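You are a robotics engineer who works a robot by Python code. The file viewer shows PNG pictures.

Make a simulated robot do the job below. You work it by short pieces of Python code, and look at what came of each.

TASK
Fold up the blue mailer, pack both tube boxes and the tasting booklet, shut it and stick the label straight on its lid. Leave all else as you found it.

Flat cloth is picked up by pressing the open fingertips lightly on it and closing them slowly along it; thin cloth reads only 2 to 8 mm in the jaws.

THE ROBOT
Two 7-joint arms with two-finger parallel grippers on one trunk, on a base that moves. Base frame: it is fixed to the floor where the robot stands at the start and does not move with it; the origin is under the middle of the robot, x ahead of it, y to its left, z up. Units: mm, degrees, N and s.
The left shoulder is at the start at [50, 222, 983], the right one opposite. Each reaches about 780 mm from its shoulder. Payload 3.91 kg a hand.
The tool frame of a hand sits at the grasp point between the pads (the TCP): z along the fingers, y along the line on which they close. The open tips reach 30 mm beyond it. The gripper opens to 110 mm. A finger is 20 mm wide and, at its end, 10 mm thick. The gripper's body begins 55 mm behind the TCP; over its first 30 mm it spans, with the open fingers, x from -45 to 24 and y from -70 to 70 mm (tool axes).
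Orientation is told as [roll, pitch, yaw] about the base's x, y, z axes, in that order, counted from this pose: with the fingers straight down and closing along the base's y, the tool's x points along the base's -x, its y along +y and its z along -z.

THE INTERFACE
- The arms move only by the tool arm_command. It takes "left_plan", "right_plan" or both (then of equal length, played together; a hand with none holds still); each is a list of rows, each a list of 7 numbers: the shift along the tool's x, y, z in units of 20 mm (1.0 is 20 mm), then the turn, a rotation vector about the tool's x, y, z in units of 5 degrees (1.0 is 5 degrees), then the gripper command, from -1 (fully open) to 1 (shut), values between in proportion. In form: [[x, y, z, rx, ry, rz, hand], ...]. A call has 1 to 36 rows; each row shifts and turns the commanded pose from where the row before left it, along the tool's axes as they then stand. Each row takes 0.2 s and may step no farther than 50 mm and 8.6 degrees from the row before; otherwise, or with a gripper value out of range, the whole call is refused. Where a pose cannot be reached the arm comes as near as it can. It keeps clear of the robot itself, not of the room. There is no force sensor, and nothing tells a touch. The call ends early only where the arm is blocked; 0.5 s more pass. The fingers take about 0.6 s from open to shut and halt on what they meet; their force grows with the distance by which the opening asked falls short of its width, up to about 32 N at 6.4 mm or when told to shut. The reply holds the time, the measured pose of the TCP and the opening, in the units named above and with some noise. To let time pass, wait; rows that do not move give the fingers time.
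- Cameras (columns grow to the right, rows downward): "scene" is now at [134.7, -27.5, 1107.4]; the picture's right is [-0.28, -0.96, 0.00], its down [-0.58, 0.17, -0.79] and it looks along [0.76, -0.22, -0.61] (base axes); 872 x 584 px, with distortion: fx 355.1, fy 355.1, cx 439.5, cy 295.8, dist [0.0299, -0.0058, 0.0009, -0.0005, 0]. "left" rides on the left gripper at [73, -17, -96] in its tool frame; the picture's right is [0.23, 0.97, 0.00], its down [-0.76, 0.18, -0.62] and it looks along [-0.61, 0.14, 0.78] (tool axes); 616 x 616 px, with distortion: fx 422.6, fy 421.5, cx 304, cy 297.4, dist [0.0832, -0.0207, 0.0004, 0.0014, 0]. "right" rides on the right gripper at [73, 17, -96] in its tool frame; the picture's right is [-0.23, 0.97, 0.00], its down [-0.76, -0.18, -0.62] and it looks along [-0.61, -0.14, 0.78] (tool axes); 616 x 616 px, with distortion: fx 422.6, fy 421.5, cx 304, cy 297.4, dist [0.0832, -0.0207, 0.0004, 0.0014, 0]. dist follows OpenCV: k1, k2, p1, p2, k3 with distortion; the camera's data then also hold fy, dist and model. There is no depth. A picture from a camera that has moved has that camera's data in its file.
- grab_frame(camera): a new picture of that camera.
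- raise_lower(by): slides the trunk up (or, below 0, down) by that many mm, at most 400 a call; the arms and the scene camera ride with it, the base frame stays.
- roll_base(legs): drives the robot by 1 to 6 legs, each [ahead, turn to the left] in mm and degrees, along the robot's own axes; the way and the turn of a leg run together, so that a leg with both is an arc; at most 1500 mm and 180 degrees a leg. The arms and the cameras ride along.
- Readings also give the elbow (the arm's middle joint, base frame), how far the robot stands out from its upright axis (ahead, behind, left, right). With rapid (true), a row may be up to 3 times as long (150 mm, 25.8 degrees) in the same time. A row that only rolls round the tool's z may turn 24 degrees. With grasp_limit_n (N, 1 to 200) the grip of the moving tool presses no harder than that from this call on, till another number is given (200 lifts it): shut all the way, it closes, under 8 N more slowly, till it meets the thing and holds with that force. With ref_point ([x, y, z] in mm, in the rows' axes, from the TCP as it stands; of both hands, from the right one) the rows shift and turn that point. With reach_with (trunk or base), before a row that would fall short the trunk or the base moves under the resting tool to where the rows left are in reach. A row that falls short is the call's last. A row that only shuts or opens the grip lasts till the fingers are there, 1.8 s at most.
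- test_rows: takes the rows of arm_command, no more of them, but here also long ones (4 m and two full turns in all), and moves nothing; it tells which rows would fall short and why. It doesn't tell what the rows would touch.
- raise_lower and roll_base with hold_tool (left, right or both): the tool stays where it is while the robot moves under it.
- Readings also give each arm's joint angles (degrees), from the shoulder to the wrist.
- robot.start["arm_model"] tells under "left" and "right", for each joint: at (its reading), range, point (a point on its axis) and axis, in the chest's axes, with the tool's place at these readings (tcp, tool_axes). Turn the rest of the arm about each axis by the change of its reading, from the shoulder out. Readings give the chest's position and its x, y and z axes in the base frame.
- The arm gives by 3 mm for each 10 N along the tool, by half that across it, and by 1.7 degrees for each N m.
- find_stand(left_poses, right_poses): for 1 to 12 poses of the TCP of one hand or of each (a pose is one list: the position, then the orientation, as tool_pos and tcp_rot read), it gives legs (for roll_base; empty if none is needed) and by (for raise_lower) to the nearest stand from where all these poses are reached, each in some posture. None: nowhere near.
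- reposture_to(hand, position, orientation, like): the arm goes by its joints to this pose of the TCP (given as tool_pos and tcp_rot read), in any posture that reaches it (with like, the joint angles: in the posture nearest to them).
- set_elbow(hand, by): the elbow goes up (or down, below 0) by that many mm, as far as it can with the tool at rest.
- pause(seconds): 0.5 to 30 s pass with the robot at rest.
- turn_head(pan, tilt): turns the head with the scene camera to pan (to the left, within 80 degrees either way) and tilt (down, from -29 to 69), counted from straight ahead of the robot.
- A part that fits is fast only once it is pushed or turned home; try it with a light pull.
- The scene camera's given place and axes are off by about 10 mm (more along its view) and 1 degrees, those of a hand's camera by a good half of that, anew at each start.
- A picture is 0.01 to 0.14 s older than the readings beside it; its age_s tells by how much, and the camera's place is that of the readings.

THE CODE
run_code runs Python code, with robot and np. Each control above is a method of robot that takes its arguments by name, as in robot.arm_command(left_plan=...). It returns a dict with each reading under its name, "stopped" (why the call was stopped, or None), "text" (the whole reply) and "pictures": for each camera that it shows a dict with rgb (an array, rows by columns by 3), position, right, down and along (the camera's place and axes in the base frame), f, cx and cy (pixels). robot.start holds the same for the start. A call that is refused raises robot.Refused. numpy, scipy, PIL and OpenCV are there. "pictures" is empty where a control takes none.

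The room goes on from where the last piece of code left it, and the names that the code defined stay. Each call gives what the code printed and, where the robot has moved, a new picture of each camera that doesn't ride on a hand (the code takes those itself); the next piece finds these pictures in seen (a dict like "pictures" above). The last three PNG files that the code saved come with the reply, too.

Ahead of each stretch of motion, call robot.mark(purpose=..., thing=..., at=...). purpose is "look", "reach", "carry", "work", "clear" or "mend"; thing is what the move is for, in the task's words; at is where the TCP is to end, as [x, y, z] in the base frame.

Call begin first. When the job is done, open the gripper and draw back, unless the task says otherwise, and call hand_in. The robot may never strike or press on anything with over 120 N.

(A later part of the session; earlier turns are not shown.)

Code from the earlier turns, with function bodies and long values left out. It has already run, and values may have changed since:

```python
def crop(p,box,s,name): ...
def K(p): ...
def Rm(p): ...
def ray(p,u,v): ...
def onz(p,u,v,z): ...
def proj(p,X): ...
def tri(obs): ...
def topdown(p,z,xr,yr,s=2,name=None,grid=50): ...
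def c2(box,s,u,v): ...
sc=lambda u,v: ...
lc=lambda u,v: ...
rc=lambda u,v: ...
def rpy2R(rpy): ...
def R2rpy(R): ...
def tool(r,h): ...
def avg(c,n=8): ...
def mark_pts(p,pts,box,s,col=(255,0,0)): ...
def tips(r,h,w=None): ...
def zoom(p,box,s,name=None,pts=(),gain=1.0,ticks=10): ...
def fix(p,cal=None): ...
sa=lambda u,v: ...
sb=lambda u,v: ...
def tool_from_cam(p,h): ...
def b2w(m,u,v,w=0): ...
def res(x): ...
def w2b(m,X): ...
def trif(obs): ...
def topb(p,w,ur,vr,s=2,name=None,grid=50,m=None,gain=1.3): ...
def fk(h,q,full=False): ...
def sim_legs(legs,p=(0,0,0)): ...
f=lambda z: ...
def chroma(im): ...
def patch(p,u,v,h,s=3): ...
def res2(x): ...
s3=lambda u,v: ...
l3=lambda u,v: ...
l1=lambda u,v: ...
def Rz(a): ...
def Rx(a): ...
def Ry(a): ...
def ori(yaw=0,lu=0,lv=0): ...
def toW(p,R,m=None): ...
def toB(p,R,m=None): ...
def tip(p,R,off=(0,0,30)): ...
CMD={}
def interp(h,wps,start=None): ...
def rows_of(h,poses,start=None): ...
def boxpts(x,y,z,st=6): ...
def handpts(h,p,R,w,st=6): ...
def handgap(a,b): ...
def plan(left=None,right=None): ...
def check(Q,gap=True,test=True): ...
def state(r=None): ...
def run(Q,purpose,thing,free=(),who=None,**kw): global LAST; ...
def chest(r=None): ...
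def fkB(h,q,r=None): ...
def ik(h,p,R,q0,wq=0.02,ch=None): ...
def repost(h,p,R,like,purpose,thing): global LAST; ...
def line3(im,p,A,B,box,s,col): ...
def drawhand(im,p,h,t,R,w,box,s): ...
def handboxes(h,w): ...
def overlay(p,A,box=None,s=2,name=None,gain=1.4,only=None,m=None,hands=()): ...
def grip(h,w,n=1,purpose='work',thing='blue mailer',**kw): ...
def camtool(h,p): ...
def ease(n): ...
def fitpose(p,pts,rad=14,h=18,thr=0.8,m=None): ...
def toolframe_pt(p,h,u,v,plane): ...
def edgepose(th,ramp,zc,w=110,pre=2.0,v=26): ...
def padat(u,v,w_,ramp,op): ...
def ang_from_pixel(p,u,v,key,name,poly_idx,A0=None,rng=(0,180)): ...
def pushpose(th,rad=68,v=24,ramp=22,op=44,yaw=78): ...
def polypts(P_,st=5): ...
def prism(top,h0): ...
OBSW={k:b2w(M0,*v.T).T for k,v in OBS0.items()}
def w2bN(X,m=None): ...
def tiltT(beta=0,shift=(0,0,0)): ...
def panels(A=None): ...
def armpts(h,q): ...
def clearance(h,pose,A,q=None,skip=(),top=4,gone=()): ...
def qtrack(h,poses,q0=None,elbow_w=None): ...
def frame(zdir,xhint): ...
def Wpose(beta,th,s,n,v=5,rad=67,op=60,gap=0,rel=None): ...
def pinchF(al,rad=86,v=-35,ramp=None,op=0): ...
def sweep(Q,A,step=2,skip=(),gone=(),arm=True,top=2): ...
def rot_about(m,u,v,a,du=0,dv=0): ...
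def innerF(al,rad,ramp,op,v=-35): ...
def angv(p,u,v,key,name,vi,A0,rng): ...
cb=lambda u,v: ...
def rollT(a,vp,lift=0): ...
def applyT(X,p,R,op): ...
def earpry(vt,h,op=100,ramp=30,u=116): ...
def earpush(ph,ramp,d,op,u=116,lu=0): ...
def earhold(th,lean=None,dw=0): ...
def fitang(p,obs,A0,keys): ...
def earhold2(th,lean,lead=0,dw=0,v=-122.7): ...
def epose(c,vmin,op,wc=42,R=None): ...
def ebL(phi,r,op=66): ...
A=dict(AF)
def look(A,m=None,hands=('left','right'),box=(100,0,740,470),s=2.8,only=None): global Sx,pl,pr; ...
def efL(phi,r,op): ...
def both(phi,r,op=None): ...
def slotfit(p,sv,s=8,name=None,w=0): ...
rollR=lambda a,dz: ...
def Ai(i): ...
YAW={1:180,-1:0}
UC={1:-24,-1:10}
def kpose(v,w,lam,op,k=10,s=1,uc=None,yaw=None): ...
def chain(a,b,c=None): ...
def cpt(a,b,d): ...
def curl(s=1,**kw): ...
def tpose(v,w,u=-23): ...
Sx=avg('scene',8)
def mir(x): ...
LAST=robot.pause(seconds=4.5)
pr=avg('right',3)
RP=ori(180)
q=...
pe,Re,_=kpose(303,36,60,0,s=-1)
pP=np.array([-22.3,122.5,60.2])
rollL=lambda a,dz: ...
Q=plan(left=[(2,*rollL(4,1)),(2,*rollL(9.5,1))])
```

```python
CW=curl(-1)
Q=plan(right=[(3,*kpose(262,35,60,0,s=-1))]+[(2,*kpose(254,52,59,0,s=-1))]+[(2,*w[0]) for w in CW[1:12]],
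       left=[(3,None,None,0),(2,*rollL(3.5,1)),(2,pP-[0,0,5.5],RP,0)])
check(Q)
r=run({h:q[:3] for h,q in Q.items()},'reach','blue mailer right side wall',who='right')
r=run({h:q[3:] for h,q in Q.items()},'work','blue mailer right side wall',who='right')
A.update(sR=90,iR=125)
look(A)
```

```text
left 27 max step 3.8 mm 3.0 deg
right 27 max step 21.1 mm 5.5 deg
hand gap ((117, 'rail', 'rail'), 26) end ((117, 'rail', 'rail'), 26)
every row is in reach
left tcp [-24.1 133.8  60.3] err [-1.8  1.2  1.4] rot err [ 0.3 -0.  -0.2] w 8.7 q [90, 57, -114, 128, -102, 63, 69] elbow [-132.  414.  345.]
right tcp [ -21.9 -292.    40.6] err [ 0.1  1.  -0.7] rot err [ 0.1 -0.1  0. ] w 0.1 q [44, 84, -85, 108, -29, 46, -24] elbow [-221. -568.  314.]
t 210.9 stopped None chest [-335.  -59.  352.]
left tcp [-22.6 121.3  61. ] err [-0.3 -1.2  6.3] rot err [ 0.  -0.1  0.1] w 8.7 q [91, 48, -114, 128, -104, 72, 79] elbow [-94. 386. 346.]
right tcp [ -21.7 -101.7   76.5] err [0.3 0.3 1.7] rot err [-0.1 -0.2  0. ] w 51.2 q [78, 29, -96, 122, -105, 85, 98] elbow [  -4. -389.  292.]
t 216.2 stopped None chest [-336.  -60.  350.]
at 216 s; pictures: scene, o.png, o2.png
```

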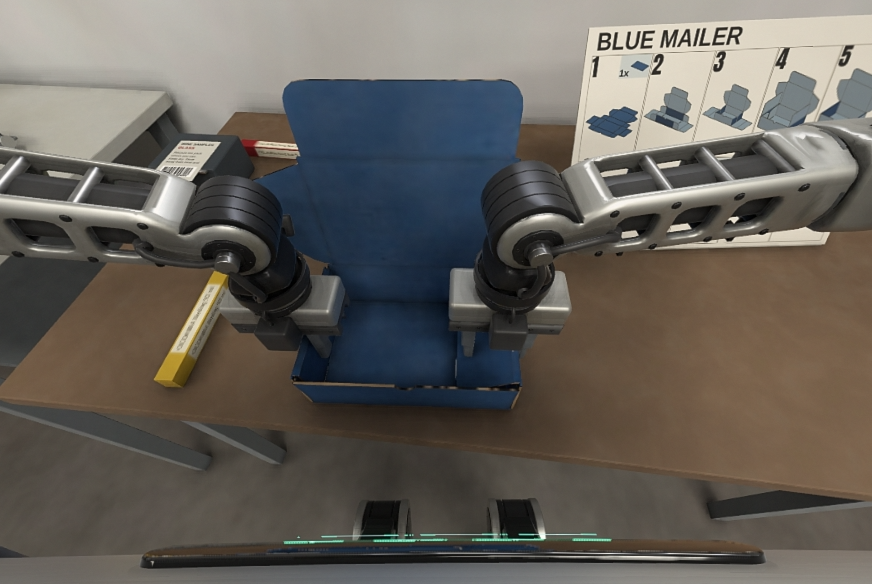

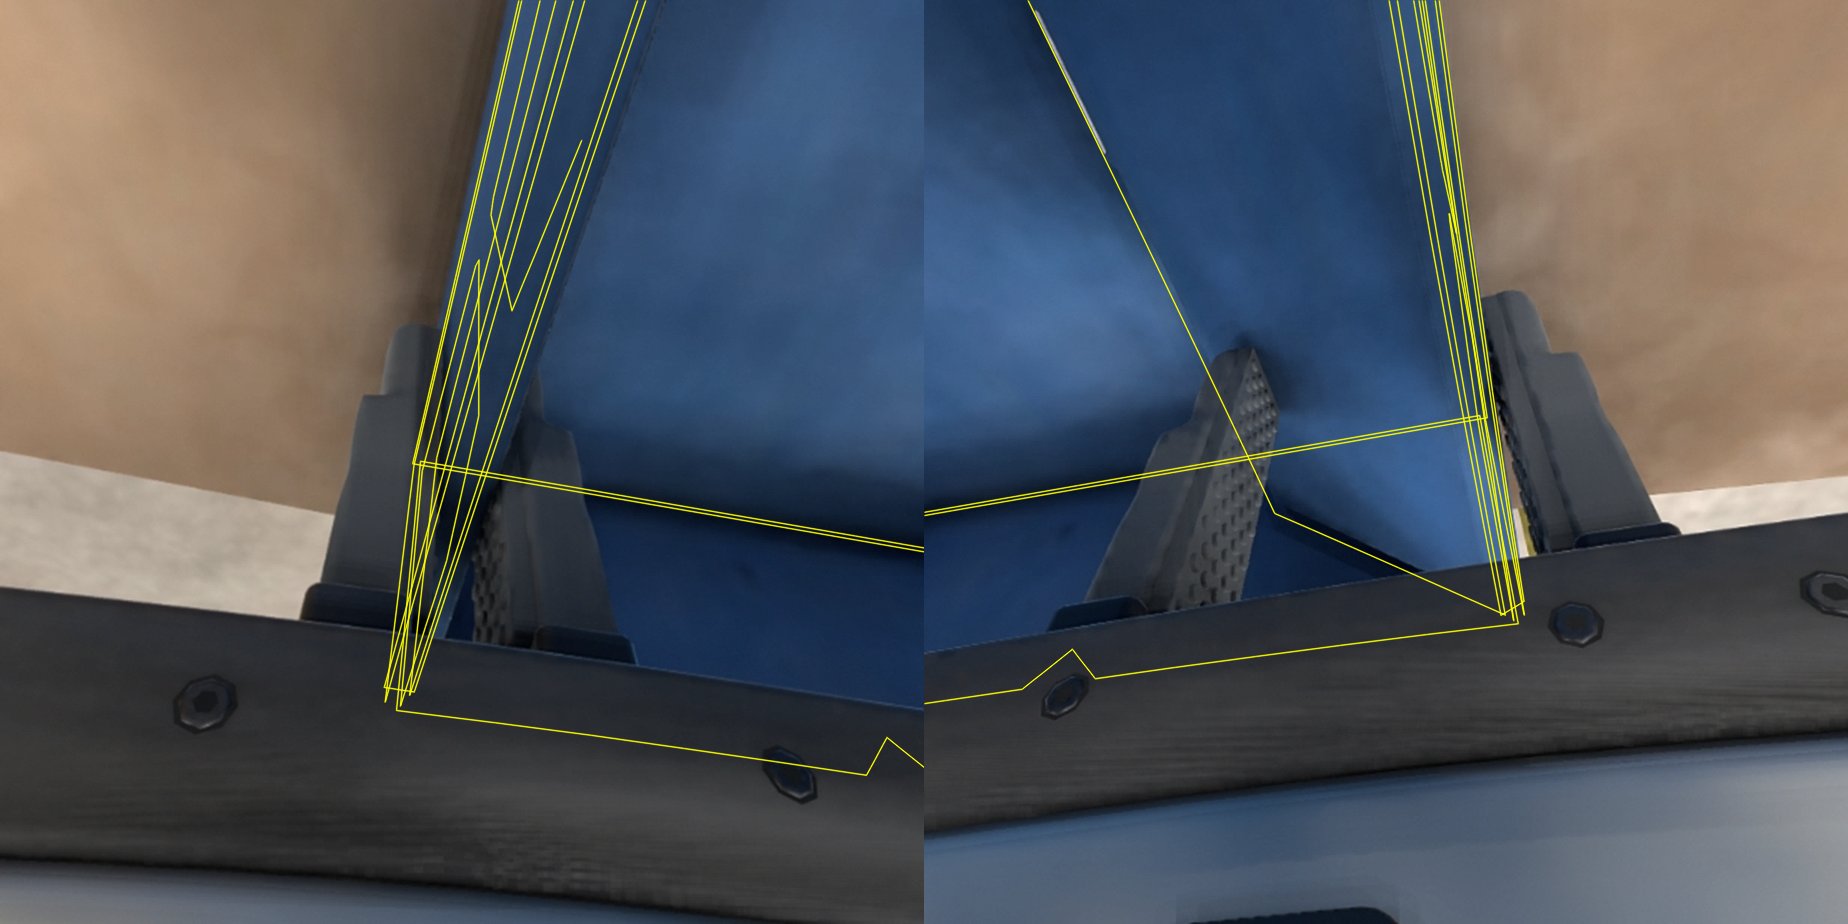

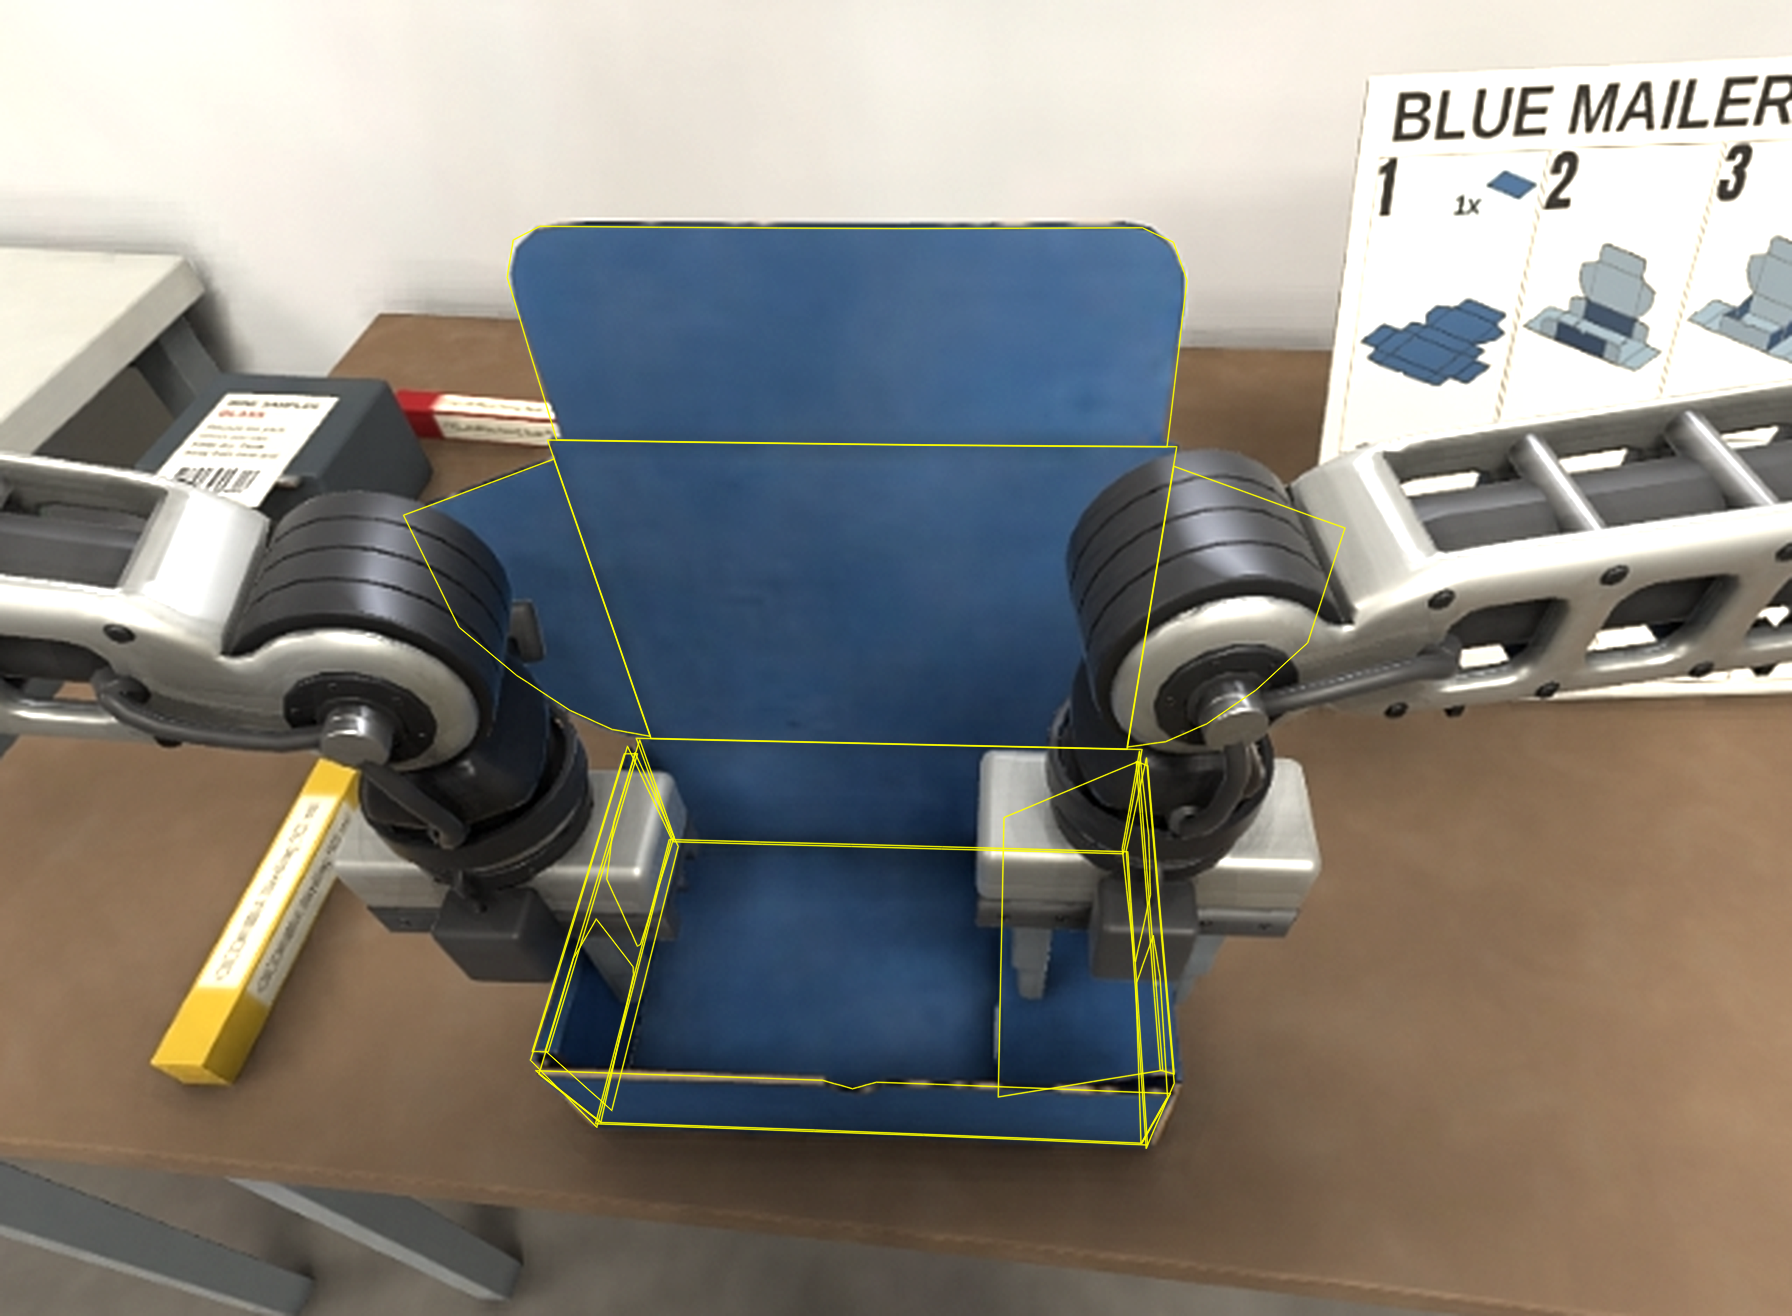

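```python
RV=ori(-180)
Q=plan(right=[(2,np.array([-22,-108,61.]),RV,37),(2,np.array([-22,-114.5,56.]),RV,24),(2,np.array([-22,-120,57.]),RV,10),(2,np.array([-22,-122.3,57.5]),RV,0)]); check(Q,test=False)
r=run(Q,'work','blue mailer right inner wall')
if r['right_grip_width']<10:
    Q=plan(right=[(3,np.array([-22,-122.3,43.]),RV,0)])
    r=run(Q,'work','blue mailer right tabs',grasp_limit_n=16)
A.update(sR=90,iR=180)
look(A)
zoom(fix(Sx),(465,340,545,410),14,'z1.png',gain=2.6);
```

```text
right 8 max step 8.7 mm 0.5 deg
hand gap ((119, 'rail', 'rail'), 0) end ((137, 'body', 'body'), 7)
left tcp [-23.1 123.1  60.8] err [-0.8  0.6  6.1] rot err [ 0.1 -0.1  0. ] w 8.7 q [91, 48, -114, 128, -104, 72, 79] elbow [-94. 386. 346.]
right tcp [ -22.4 -117.5   61.6] err [-0.4  4.8  4.1] rot err [ 1.4 -0.3  0. ] w 17.4 q [77, 33, -98, 124, -108, 82, 96] elbow [ -11. -410.  288.]
t 218.0 stopped None chest [-336.  -58.  350.]
at 218 s; pictures: scene, o.png, o2.png, z1.png
```

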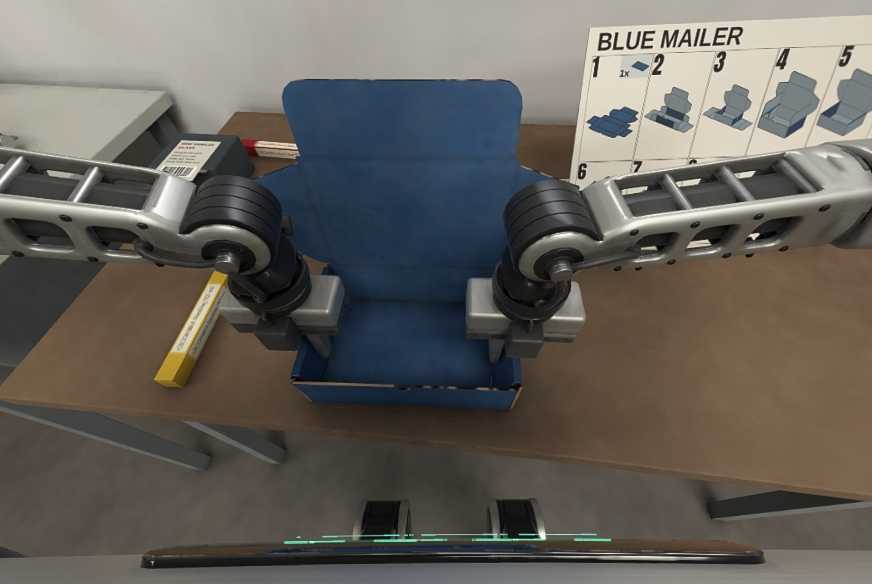

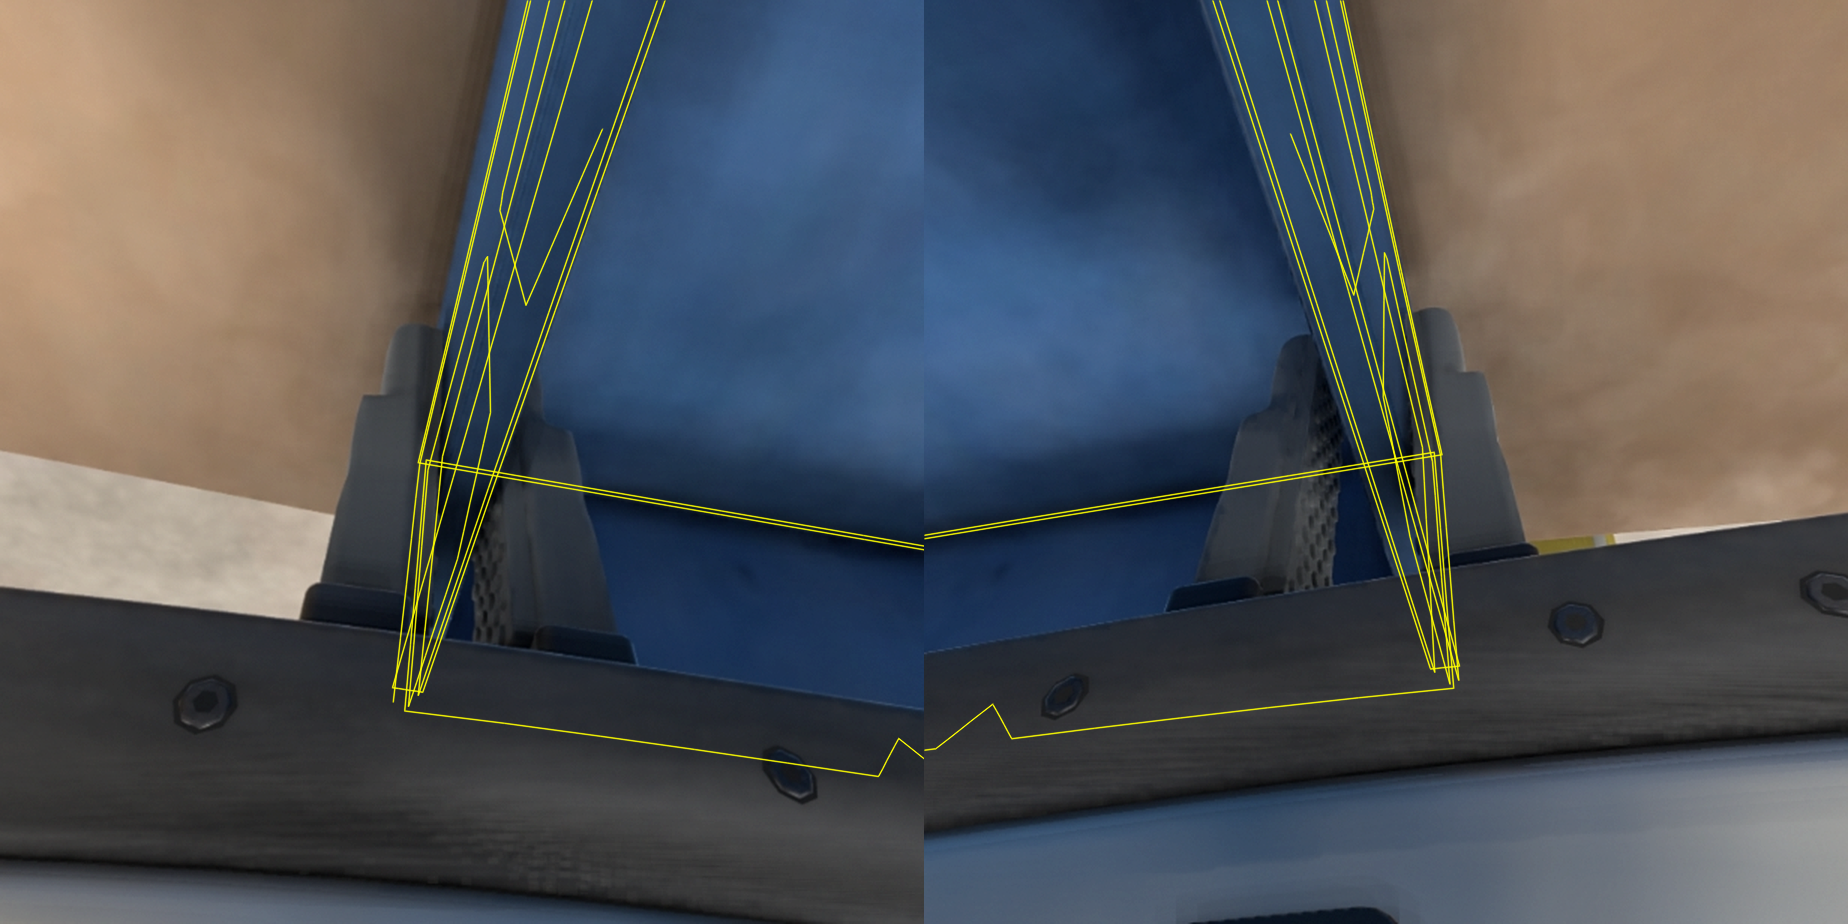

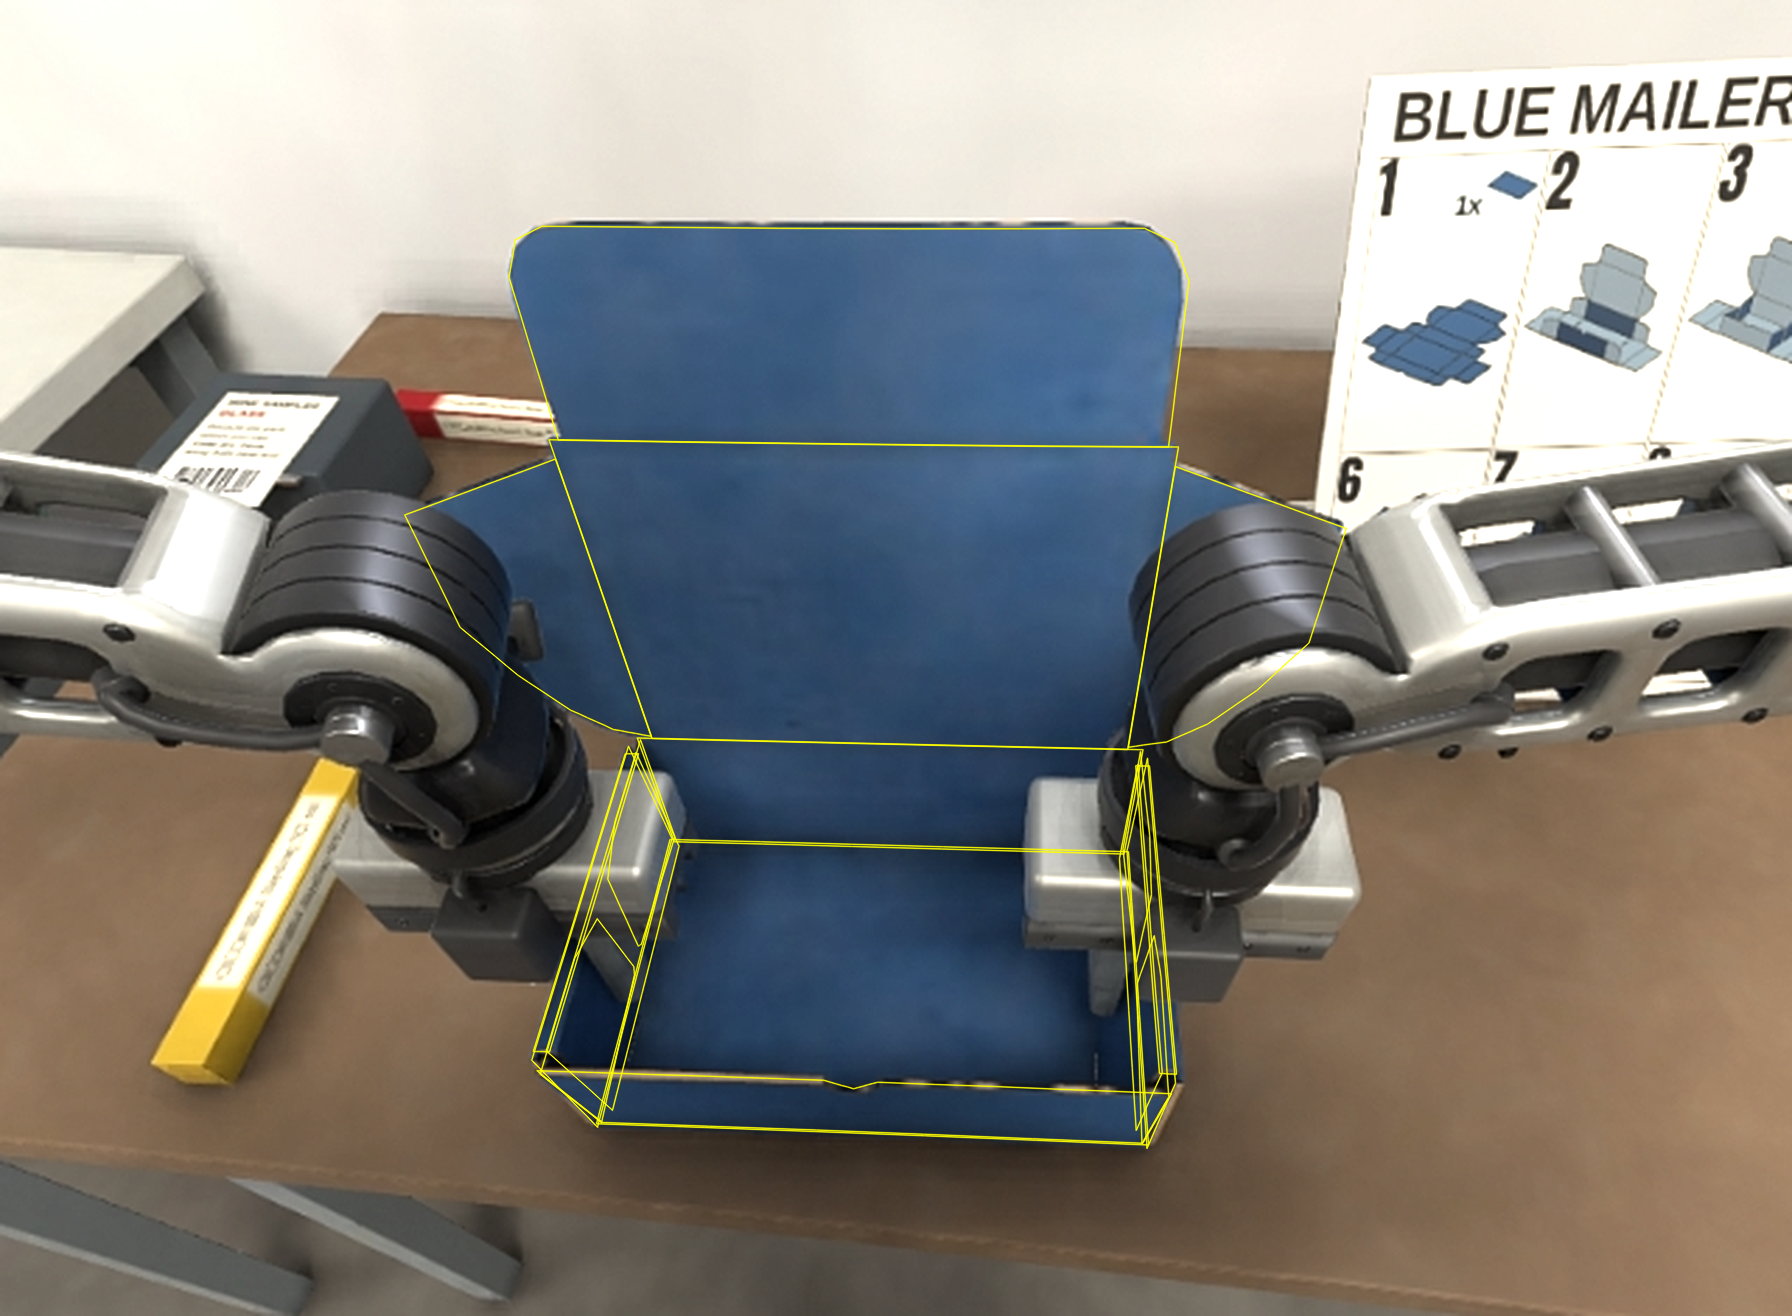

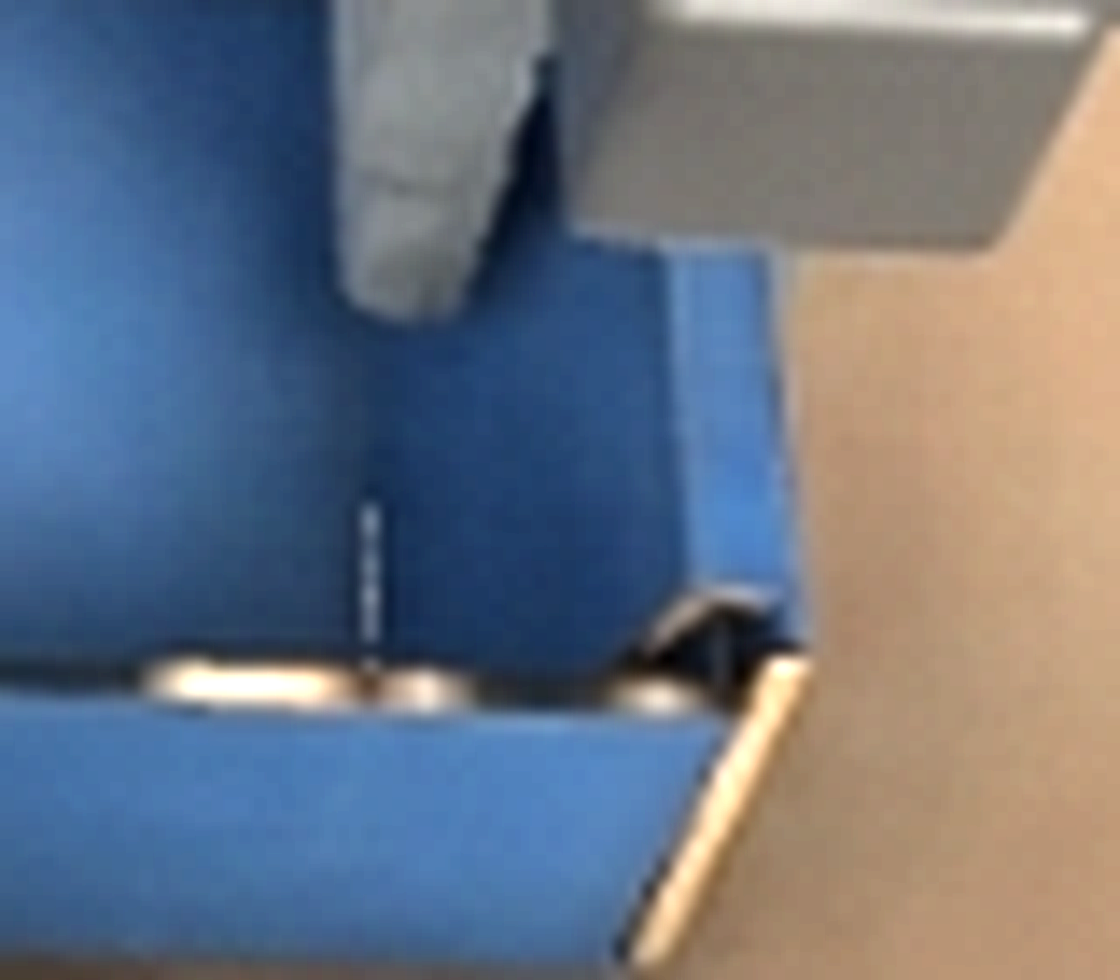

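```python
Q=plan(right=[(3,np.array([-22,-122,65.]),RV,0)])
r=run(Q,'work','blue mailer right inner wall')
if r['right_grip_width']<10:
    w0=toB(*tool(r,'right'))[0][2]
    Q=plan(right=[(3,np.array([-22,-122.3,w0-15]),RV,0)])
    r=run(Q,'work','blue mailer right tabs',grasp_limit_n=16)
look(A)
zoom(fix(Sx),(465,340,545,410),14,'z1.png',gain=2.6);
```

```text
left tcp [-22.5 121.3  60.5] err [-0.2 -1.2  5.8] rot err [-0.1 -0.1  0. ] w 8.7 q [91, 48, -114, 128, -104, 71, 79] elbow [-95. 383. 346.]
right tcp [ -22.9 -123.7   64.8] err [-0.9 -1.7 -0.2] rot err [-0.1 -0.4  0. ] w 8.6 q [77, 33, -98, 124, -108, 84, 96] elbow [ -14. -407.  290.]
t 219.2 stopped None chest [-335.  -59.  351.]
left tcp [-22.5 121.3  60.6] err [-0.2 -1.2  5.9] rot err [-0.1 -0.1  0. ] w 8.7 q [91, 48, -114, 127, -104, 71, 79] elbow [-93. 384. 347.]
right tcp [ -21.5 -123.3   58.6] err [ 0.5 -1.   8.8] rot err [-0.2 -0.4  0. ] w 9.2 q [76, 32, -98, 123, -108, 84, 96] elbow [ -15. -407.  284.]
t 220.4 stopped None chest [-336.  -60.  350.]
at 220 s; pictures: scene, o.png, o2.png, z1.png
```

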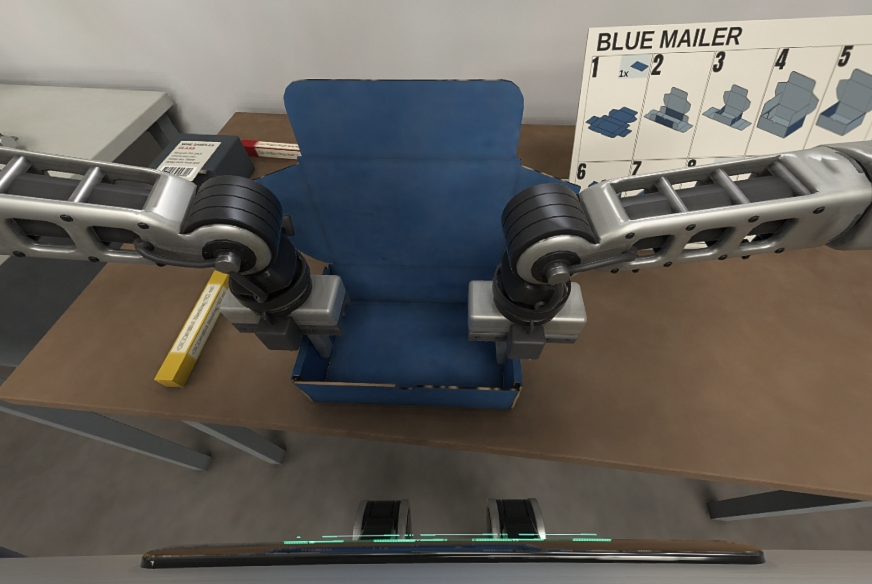

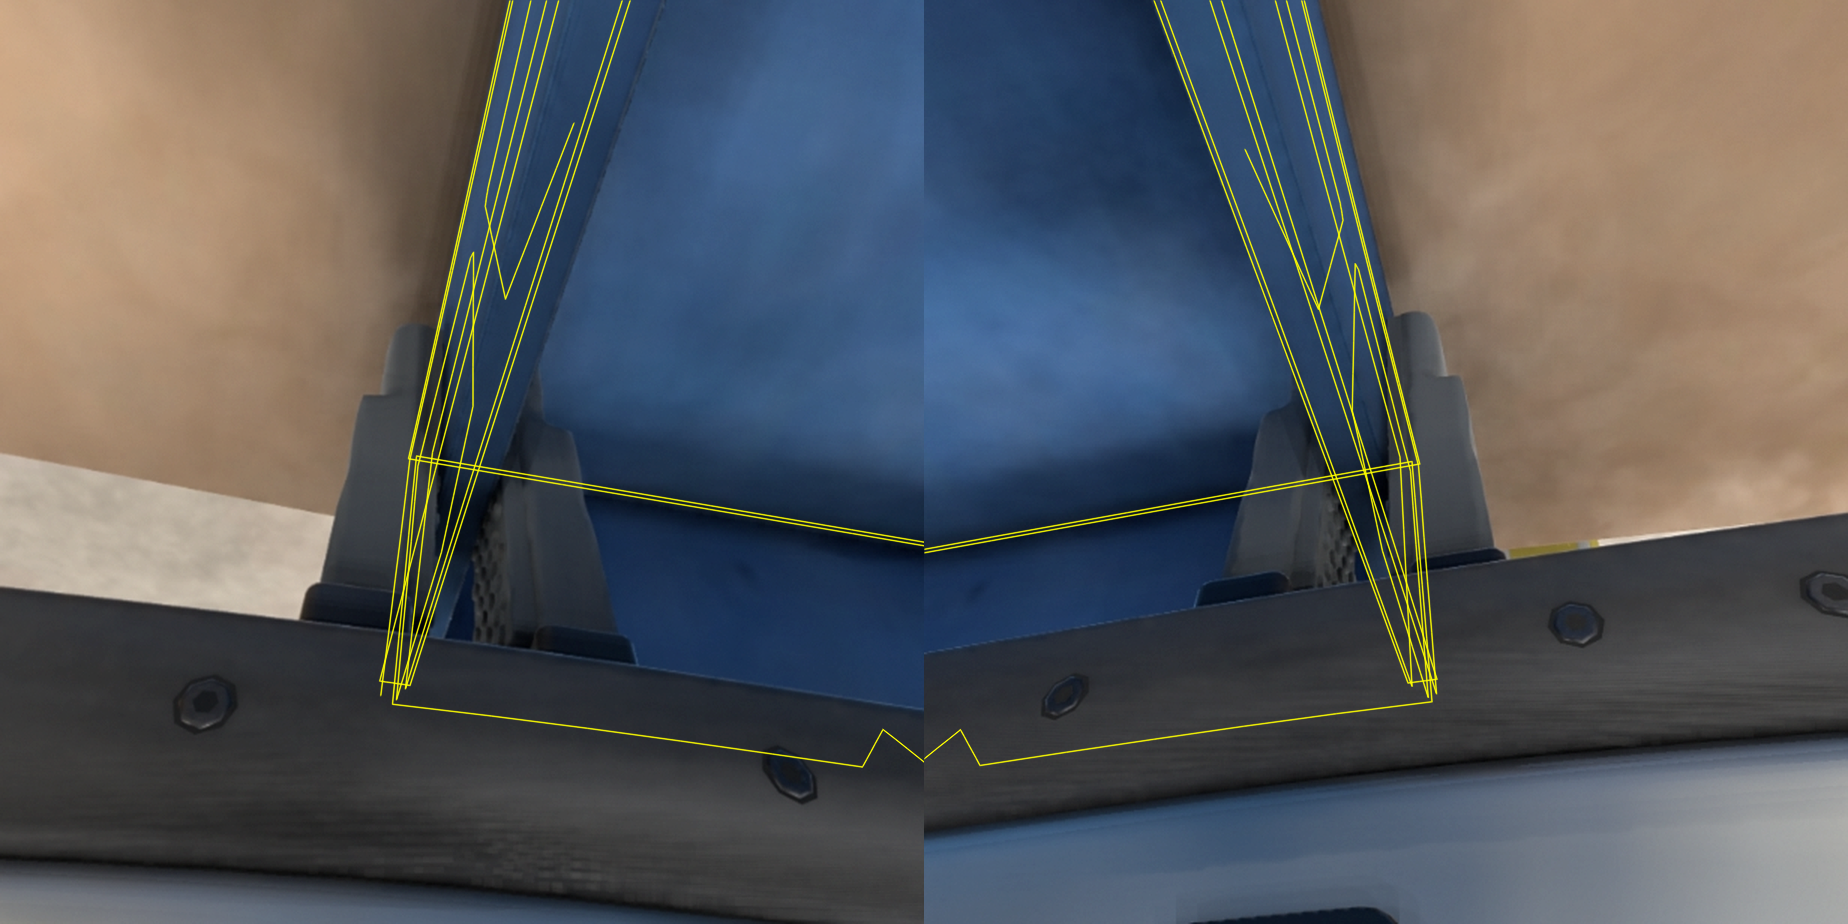

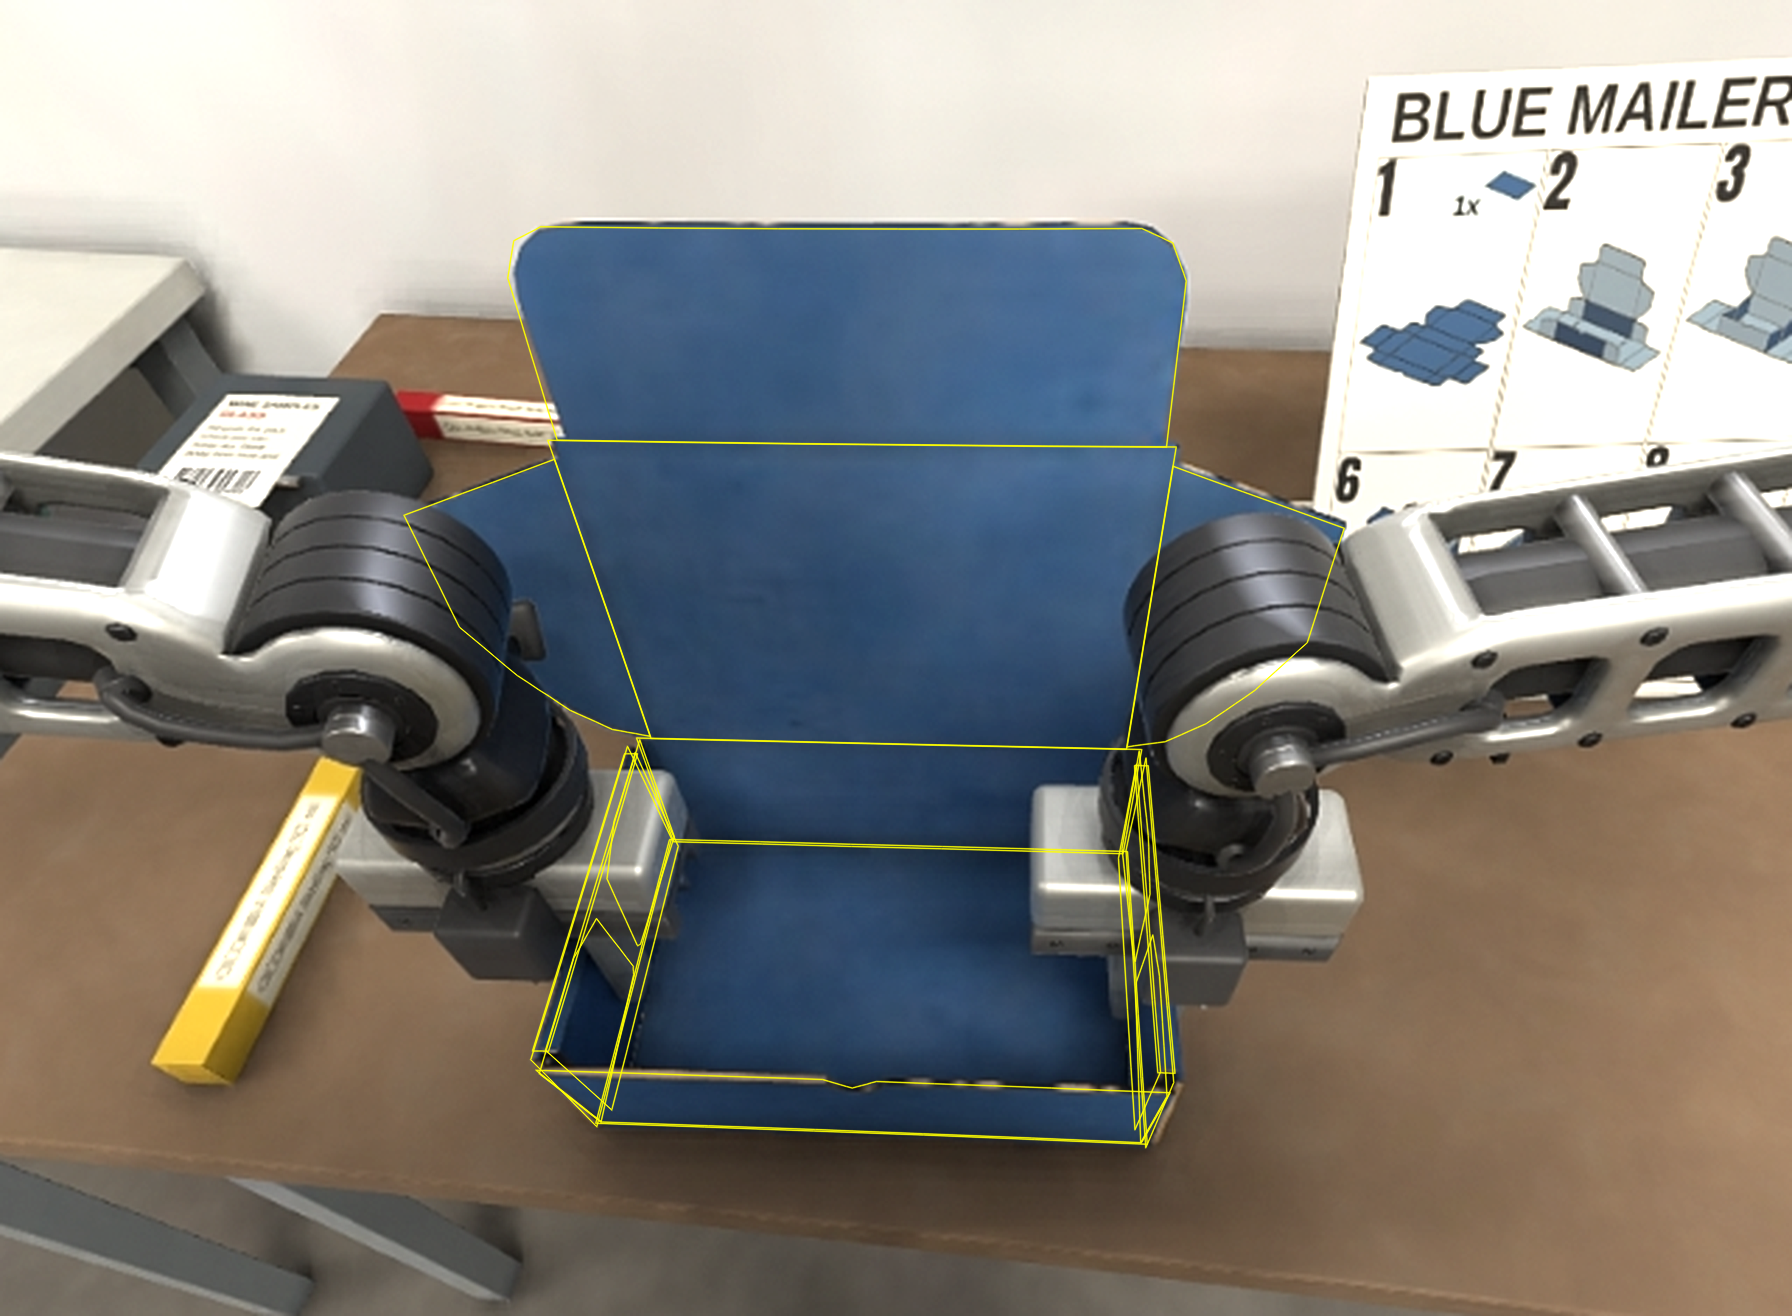

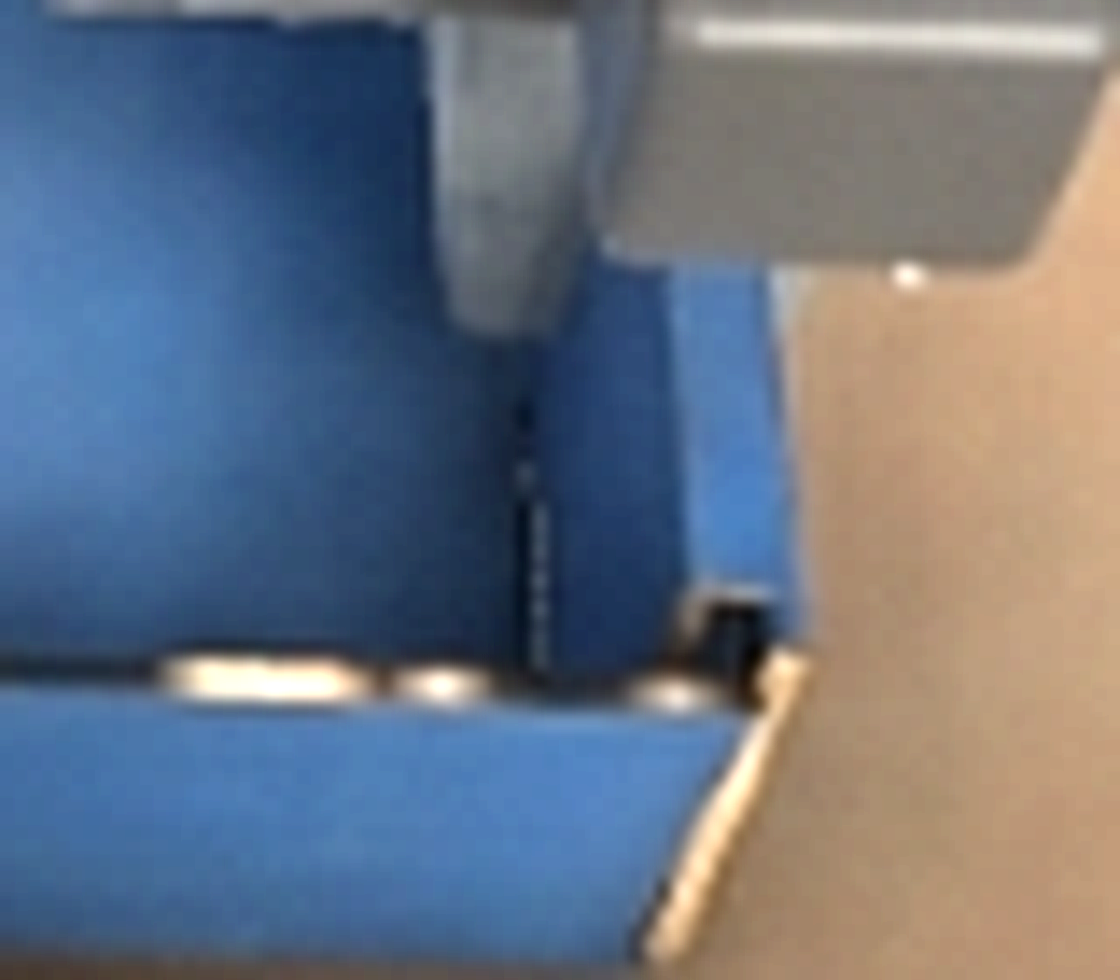

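```python
y=w2bN(OBSW['yellow']); top=y[y[:,2]>18]; yc=top.mean(0); ev=np.linalg.eigh(np.cov(top[:,:2].T))[1][:,1]; ya=np.degrees(np.arctan(ev[1]/ev[0])); print(yc,ya)
RTr=ori(-180,lv=7)
def tposeR(v,w,u=-22): return np.array([u,v,w])-RTr@[0,0,30],RTr
tpr=toB(*tool(LAST,'right'))[0]
Q=plan(right=[(2,np.array([-22,-123,58.]),RV,24),(3,np.array([-22,-123,115.]),ori(-180,lv=3),22),(2,*tposeR(-123,89),0),(1,*tposeR(-123,86),0),(3,*tposeR(-123,69),0),(1,None,None,0)],
       left=[(2,np.array([-22.3,122,60.]),RP,26),(3,np.array([-22,124,118.]),RP,28),(3,np.array([-22,220,122.]),ori(180+ya/2),45),(4,np.array([yc[0],yc[1],85.]),ori(180+ya),55)])
check(Q); sweep({'left':Q['left'][5:]},A,step=1)
```

```text
[ 30.45514744 312.28878907  19.7       ] -0.44710535760653997
left 12 max step 40.2 mm 0.1 deg
right 12 max step 25.3 mm 2.0 deg
hand gap ((133, 'body', 'body'), 4) end ((311, 'body', 'body'), 11)
every row is in reach
left [(12, 'tip+1', 'iL', 0), (12, 'tip+1', 'sL', 0), (13, 'tip+1', 'mL', 0), (14, 'tip+1', 'efL', 0), (26, 'cam', 'dL', 1), (39, 'tip+1', 'yellow', 6), (39, 'tip-1', 'yellow', 6), (57, 'tip+1', 'table', 6)] q_end [  97.   73. -114.  110.  -94.   74.   33.]
at 220 s; pictures: scene
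```

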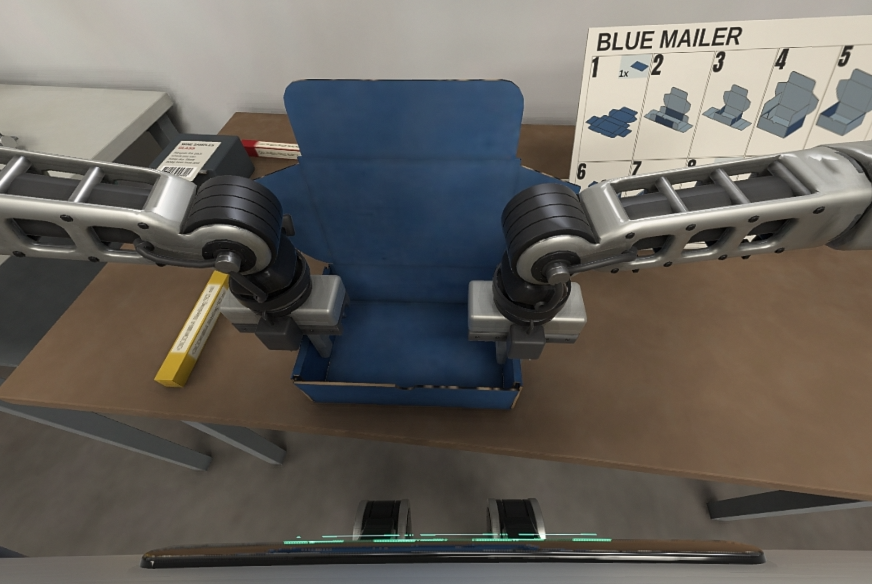

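```python
Qf=Q
r=run({h:q[:2] for h,q in Qf.items()},'clear','blue mailer side walls',who='right',grasp_limit_n=200)
Sx=avg('scene',6)
zoom(fix(Sx),(280,330,545,415),7,'z1.png',gain=2.4);
```

```text
left tcp [-24.  122.1  60.9] err [-1.7  0.1  0.9] rot err [-0.1 -0.   0. ] w 26.1 q [91, 48, -114, 128, -104, 71, 79] elbow [-93. 384. 347.]
right tcp [ -23.9 -121.4   58.4] err [-1.9  1.6  0.4] rot err [0.1 0.1 0. ] w 24.1 q [76, 33, -98, 124, -108, 84, 96] elbow [ -16. -407.  287.]
t 221.3 stopped None chest [-336.  -59.  351.]
at 221 s; pictures: scene, z1.png
```

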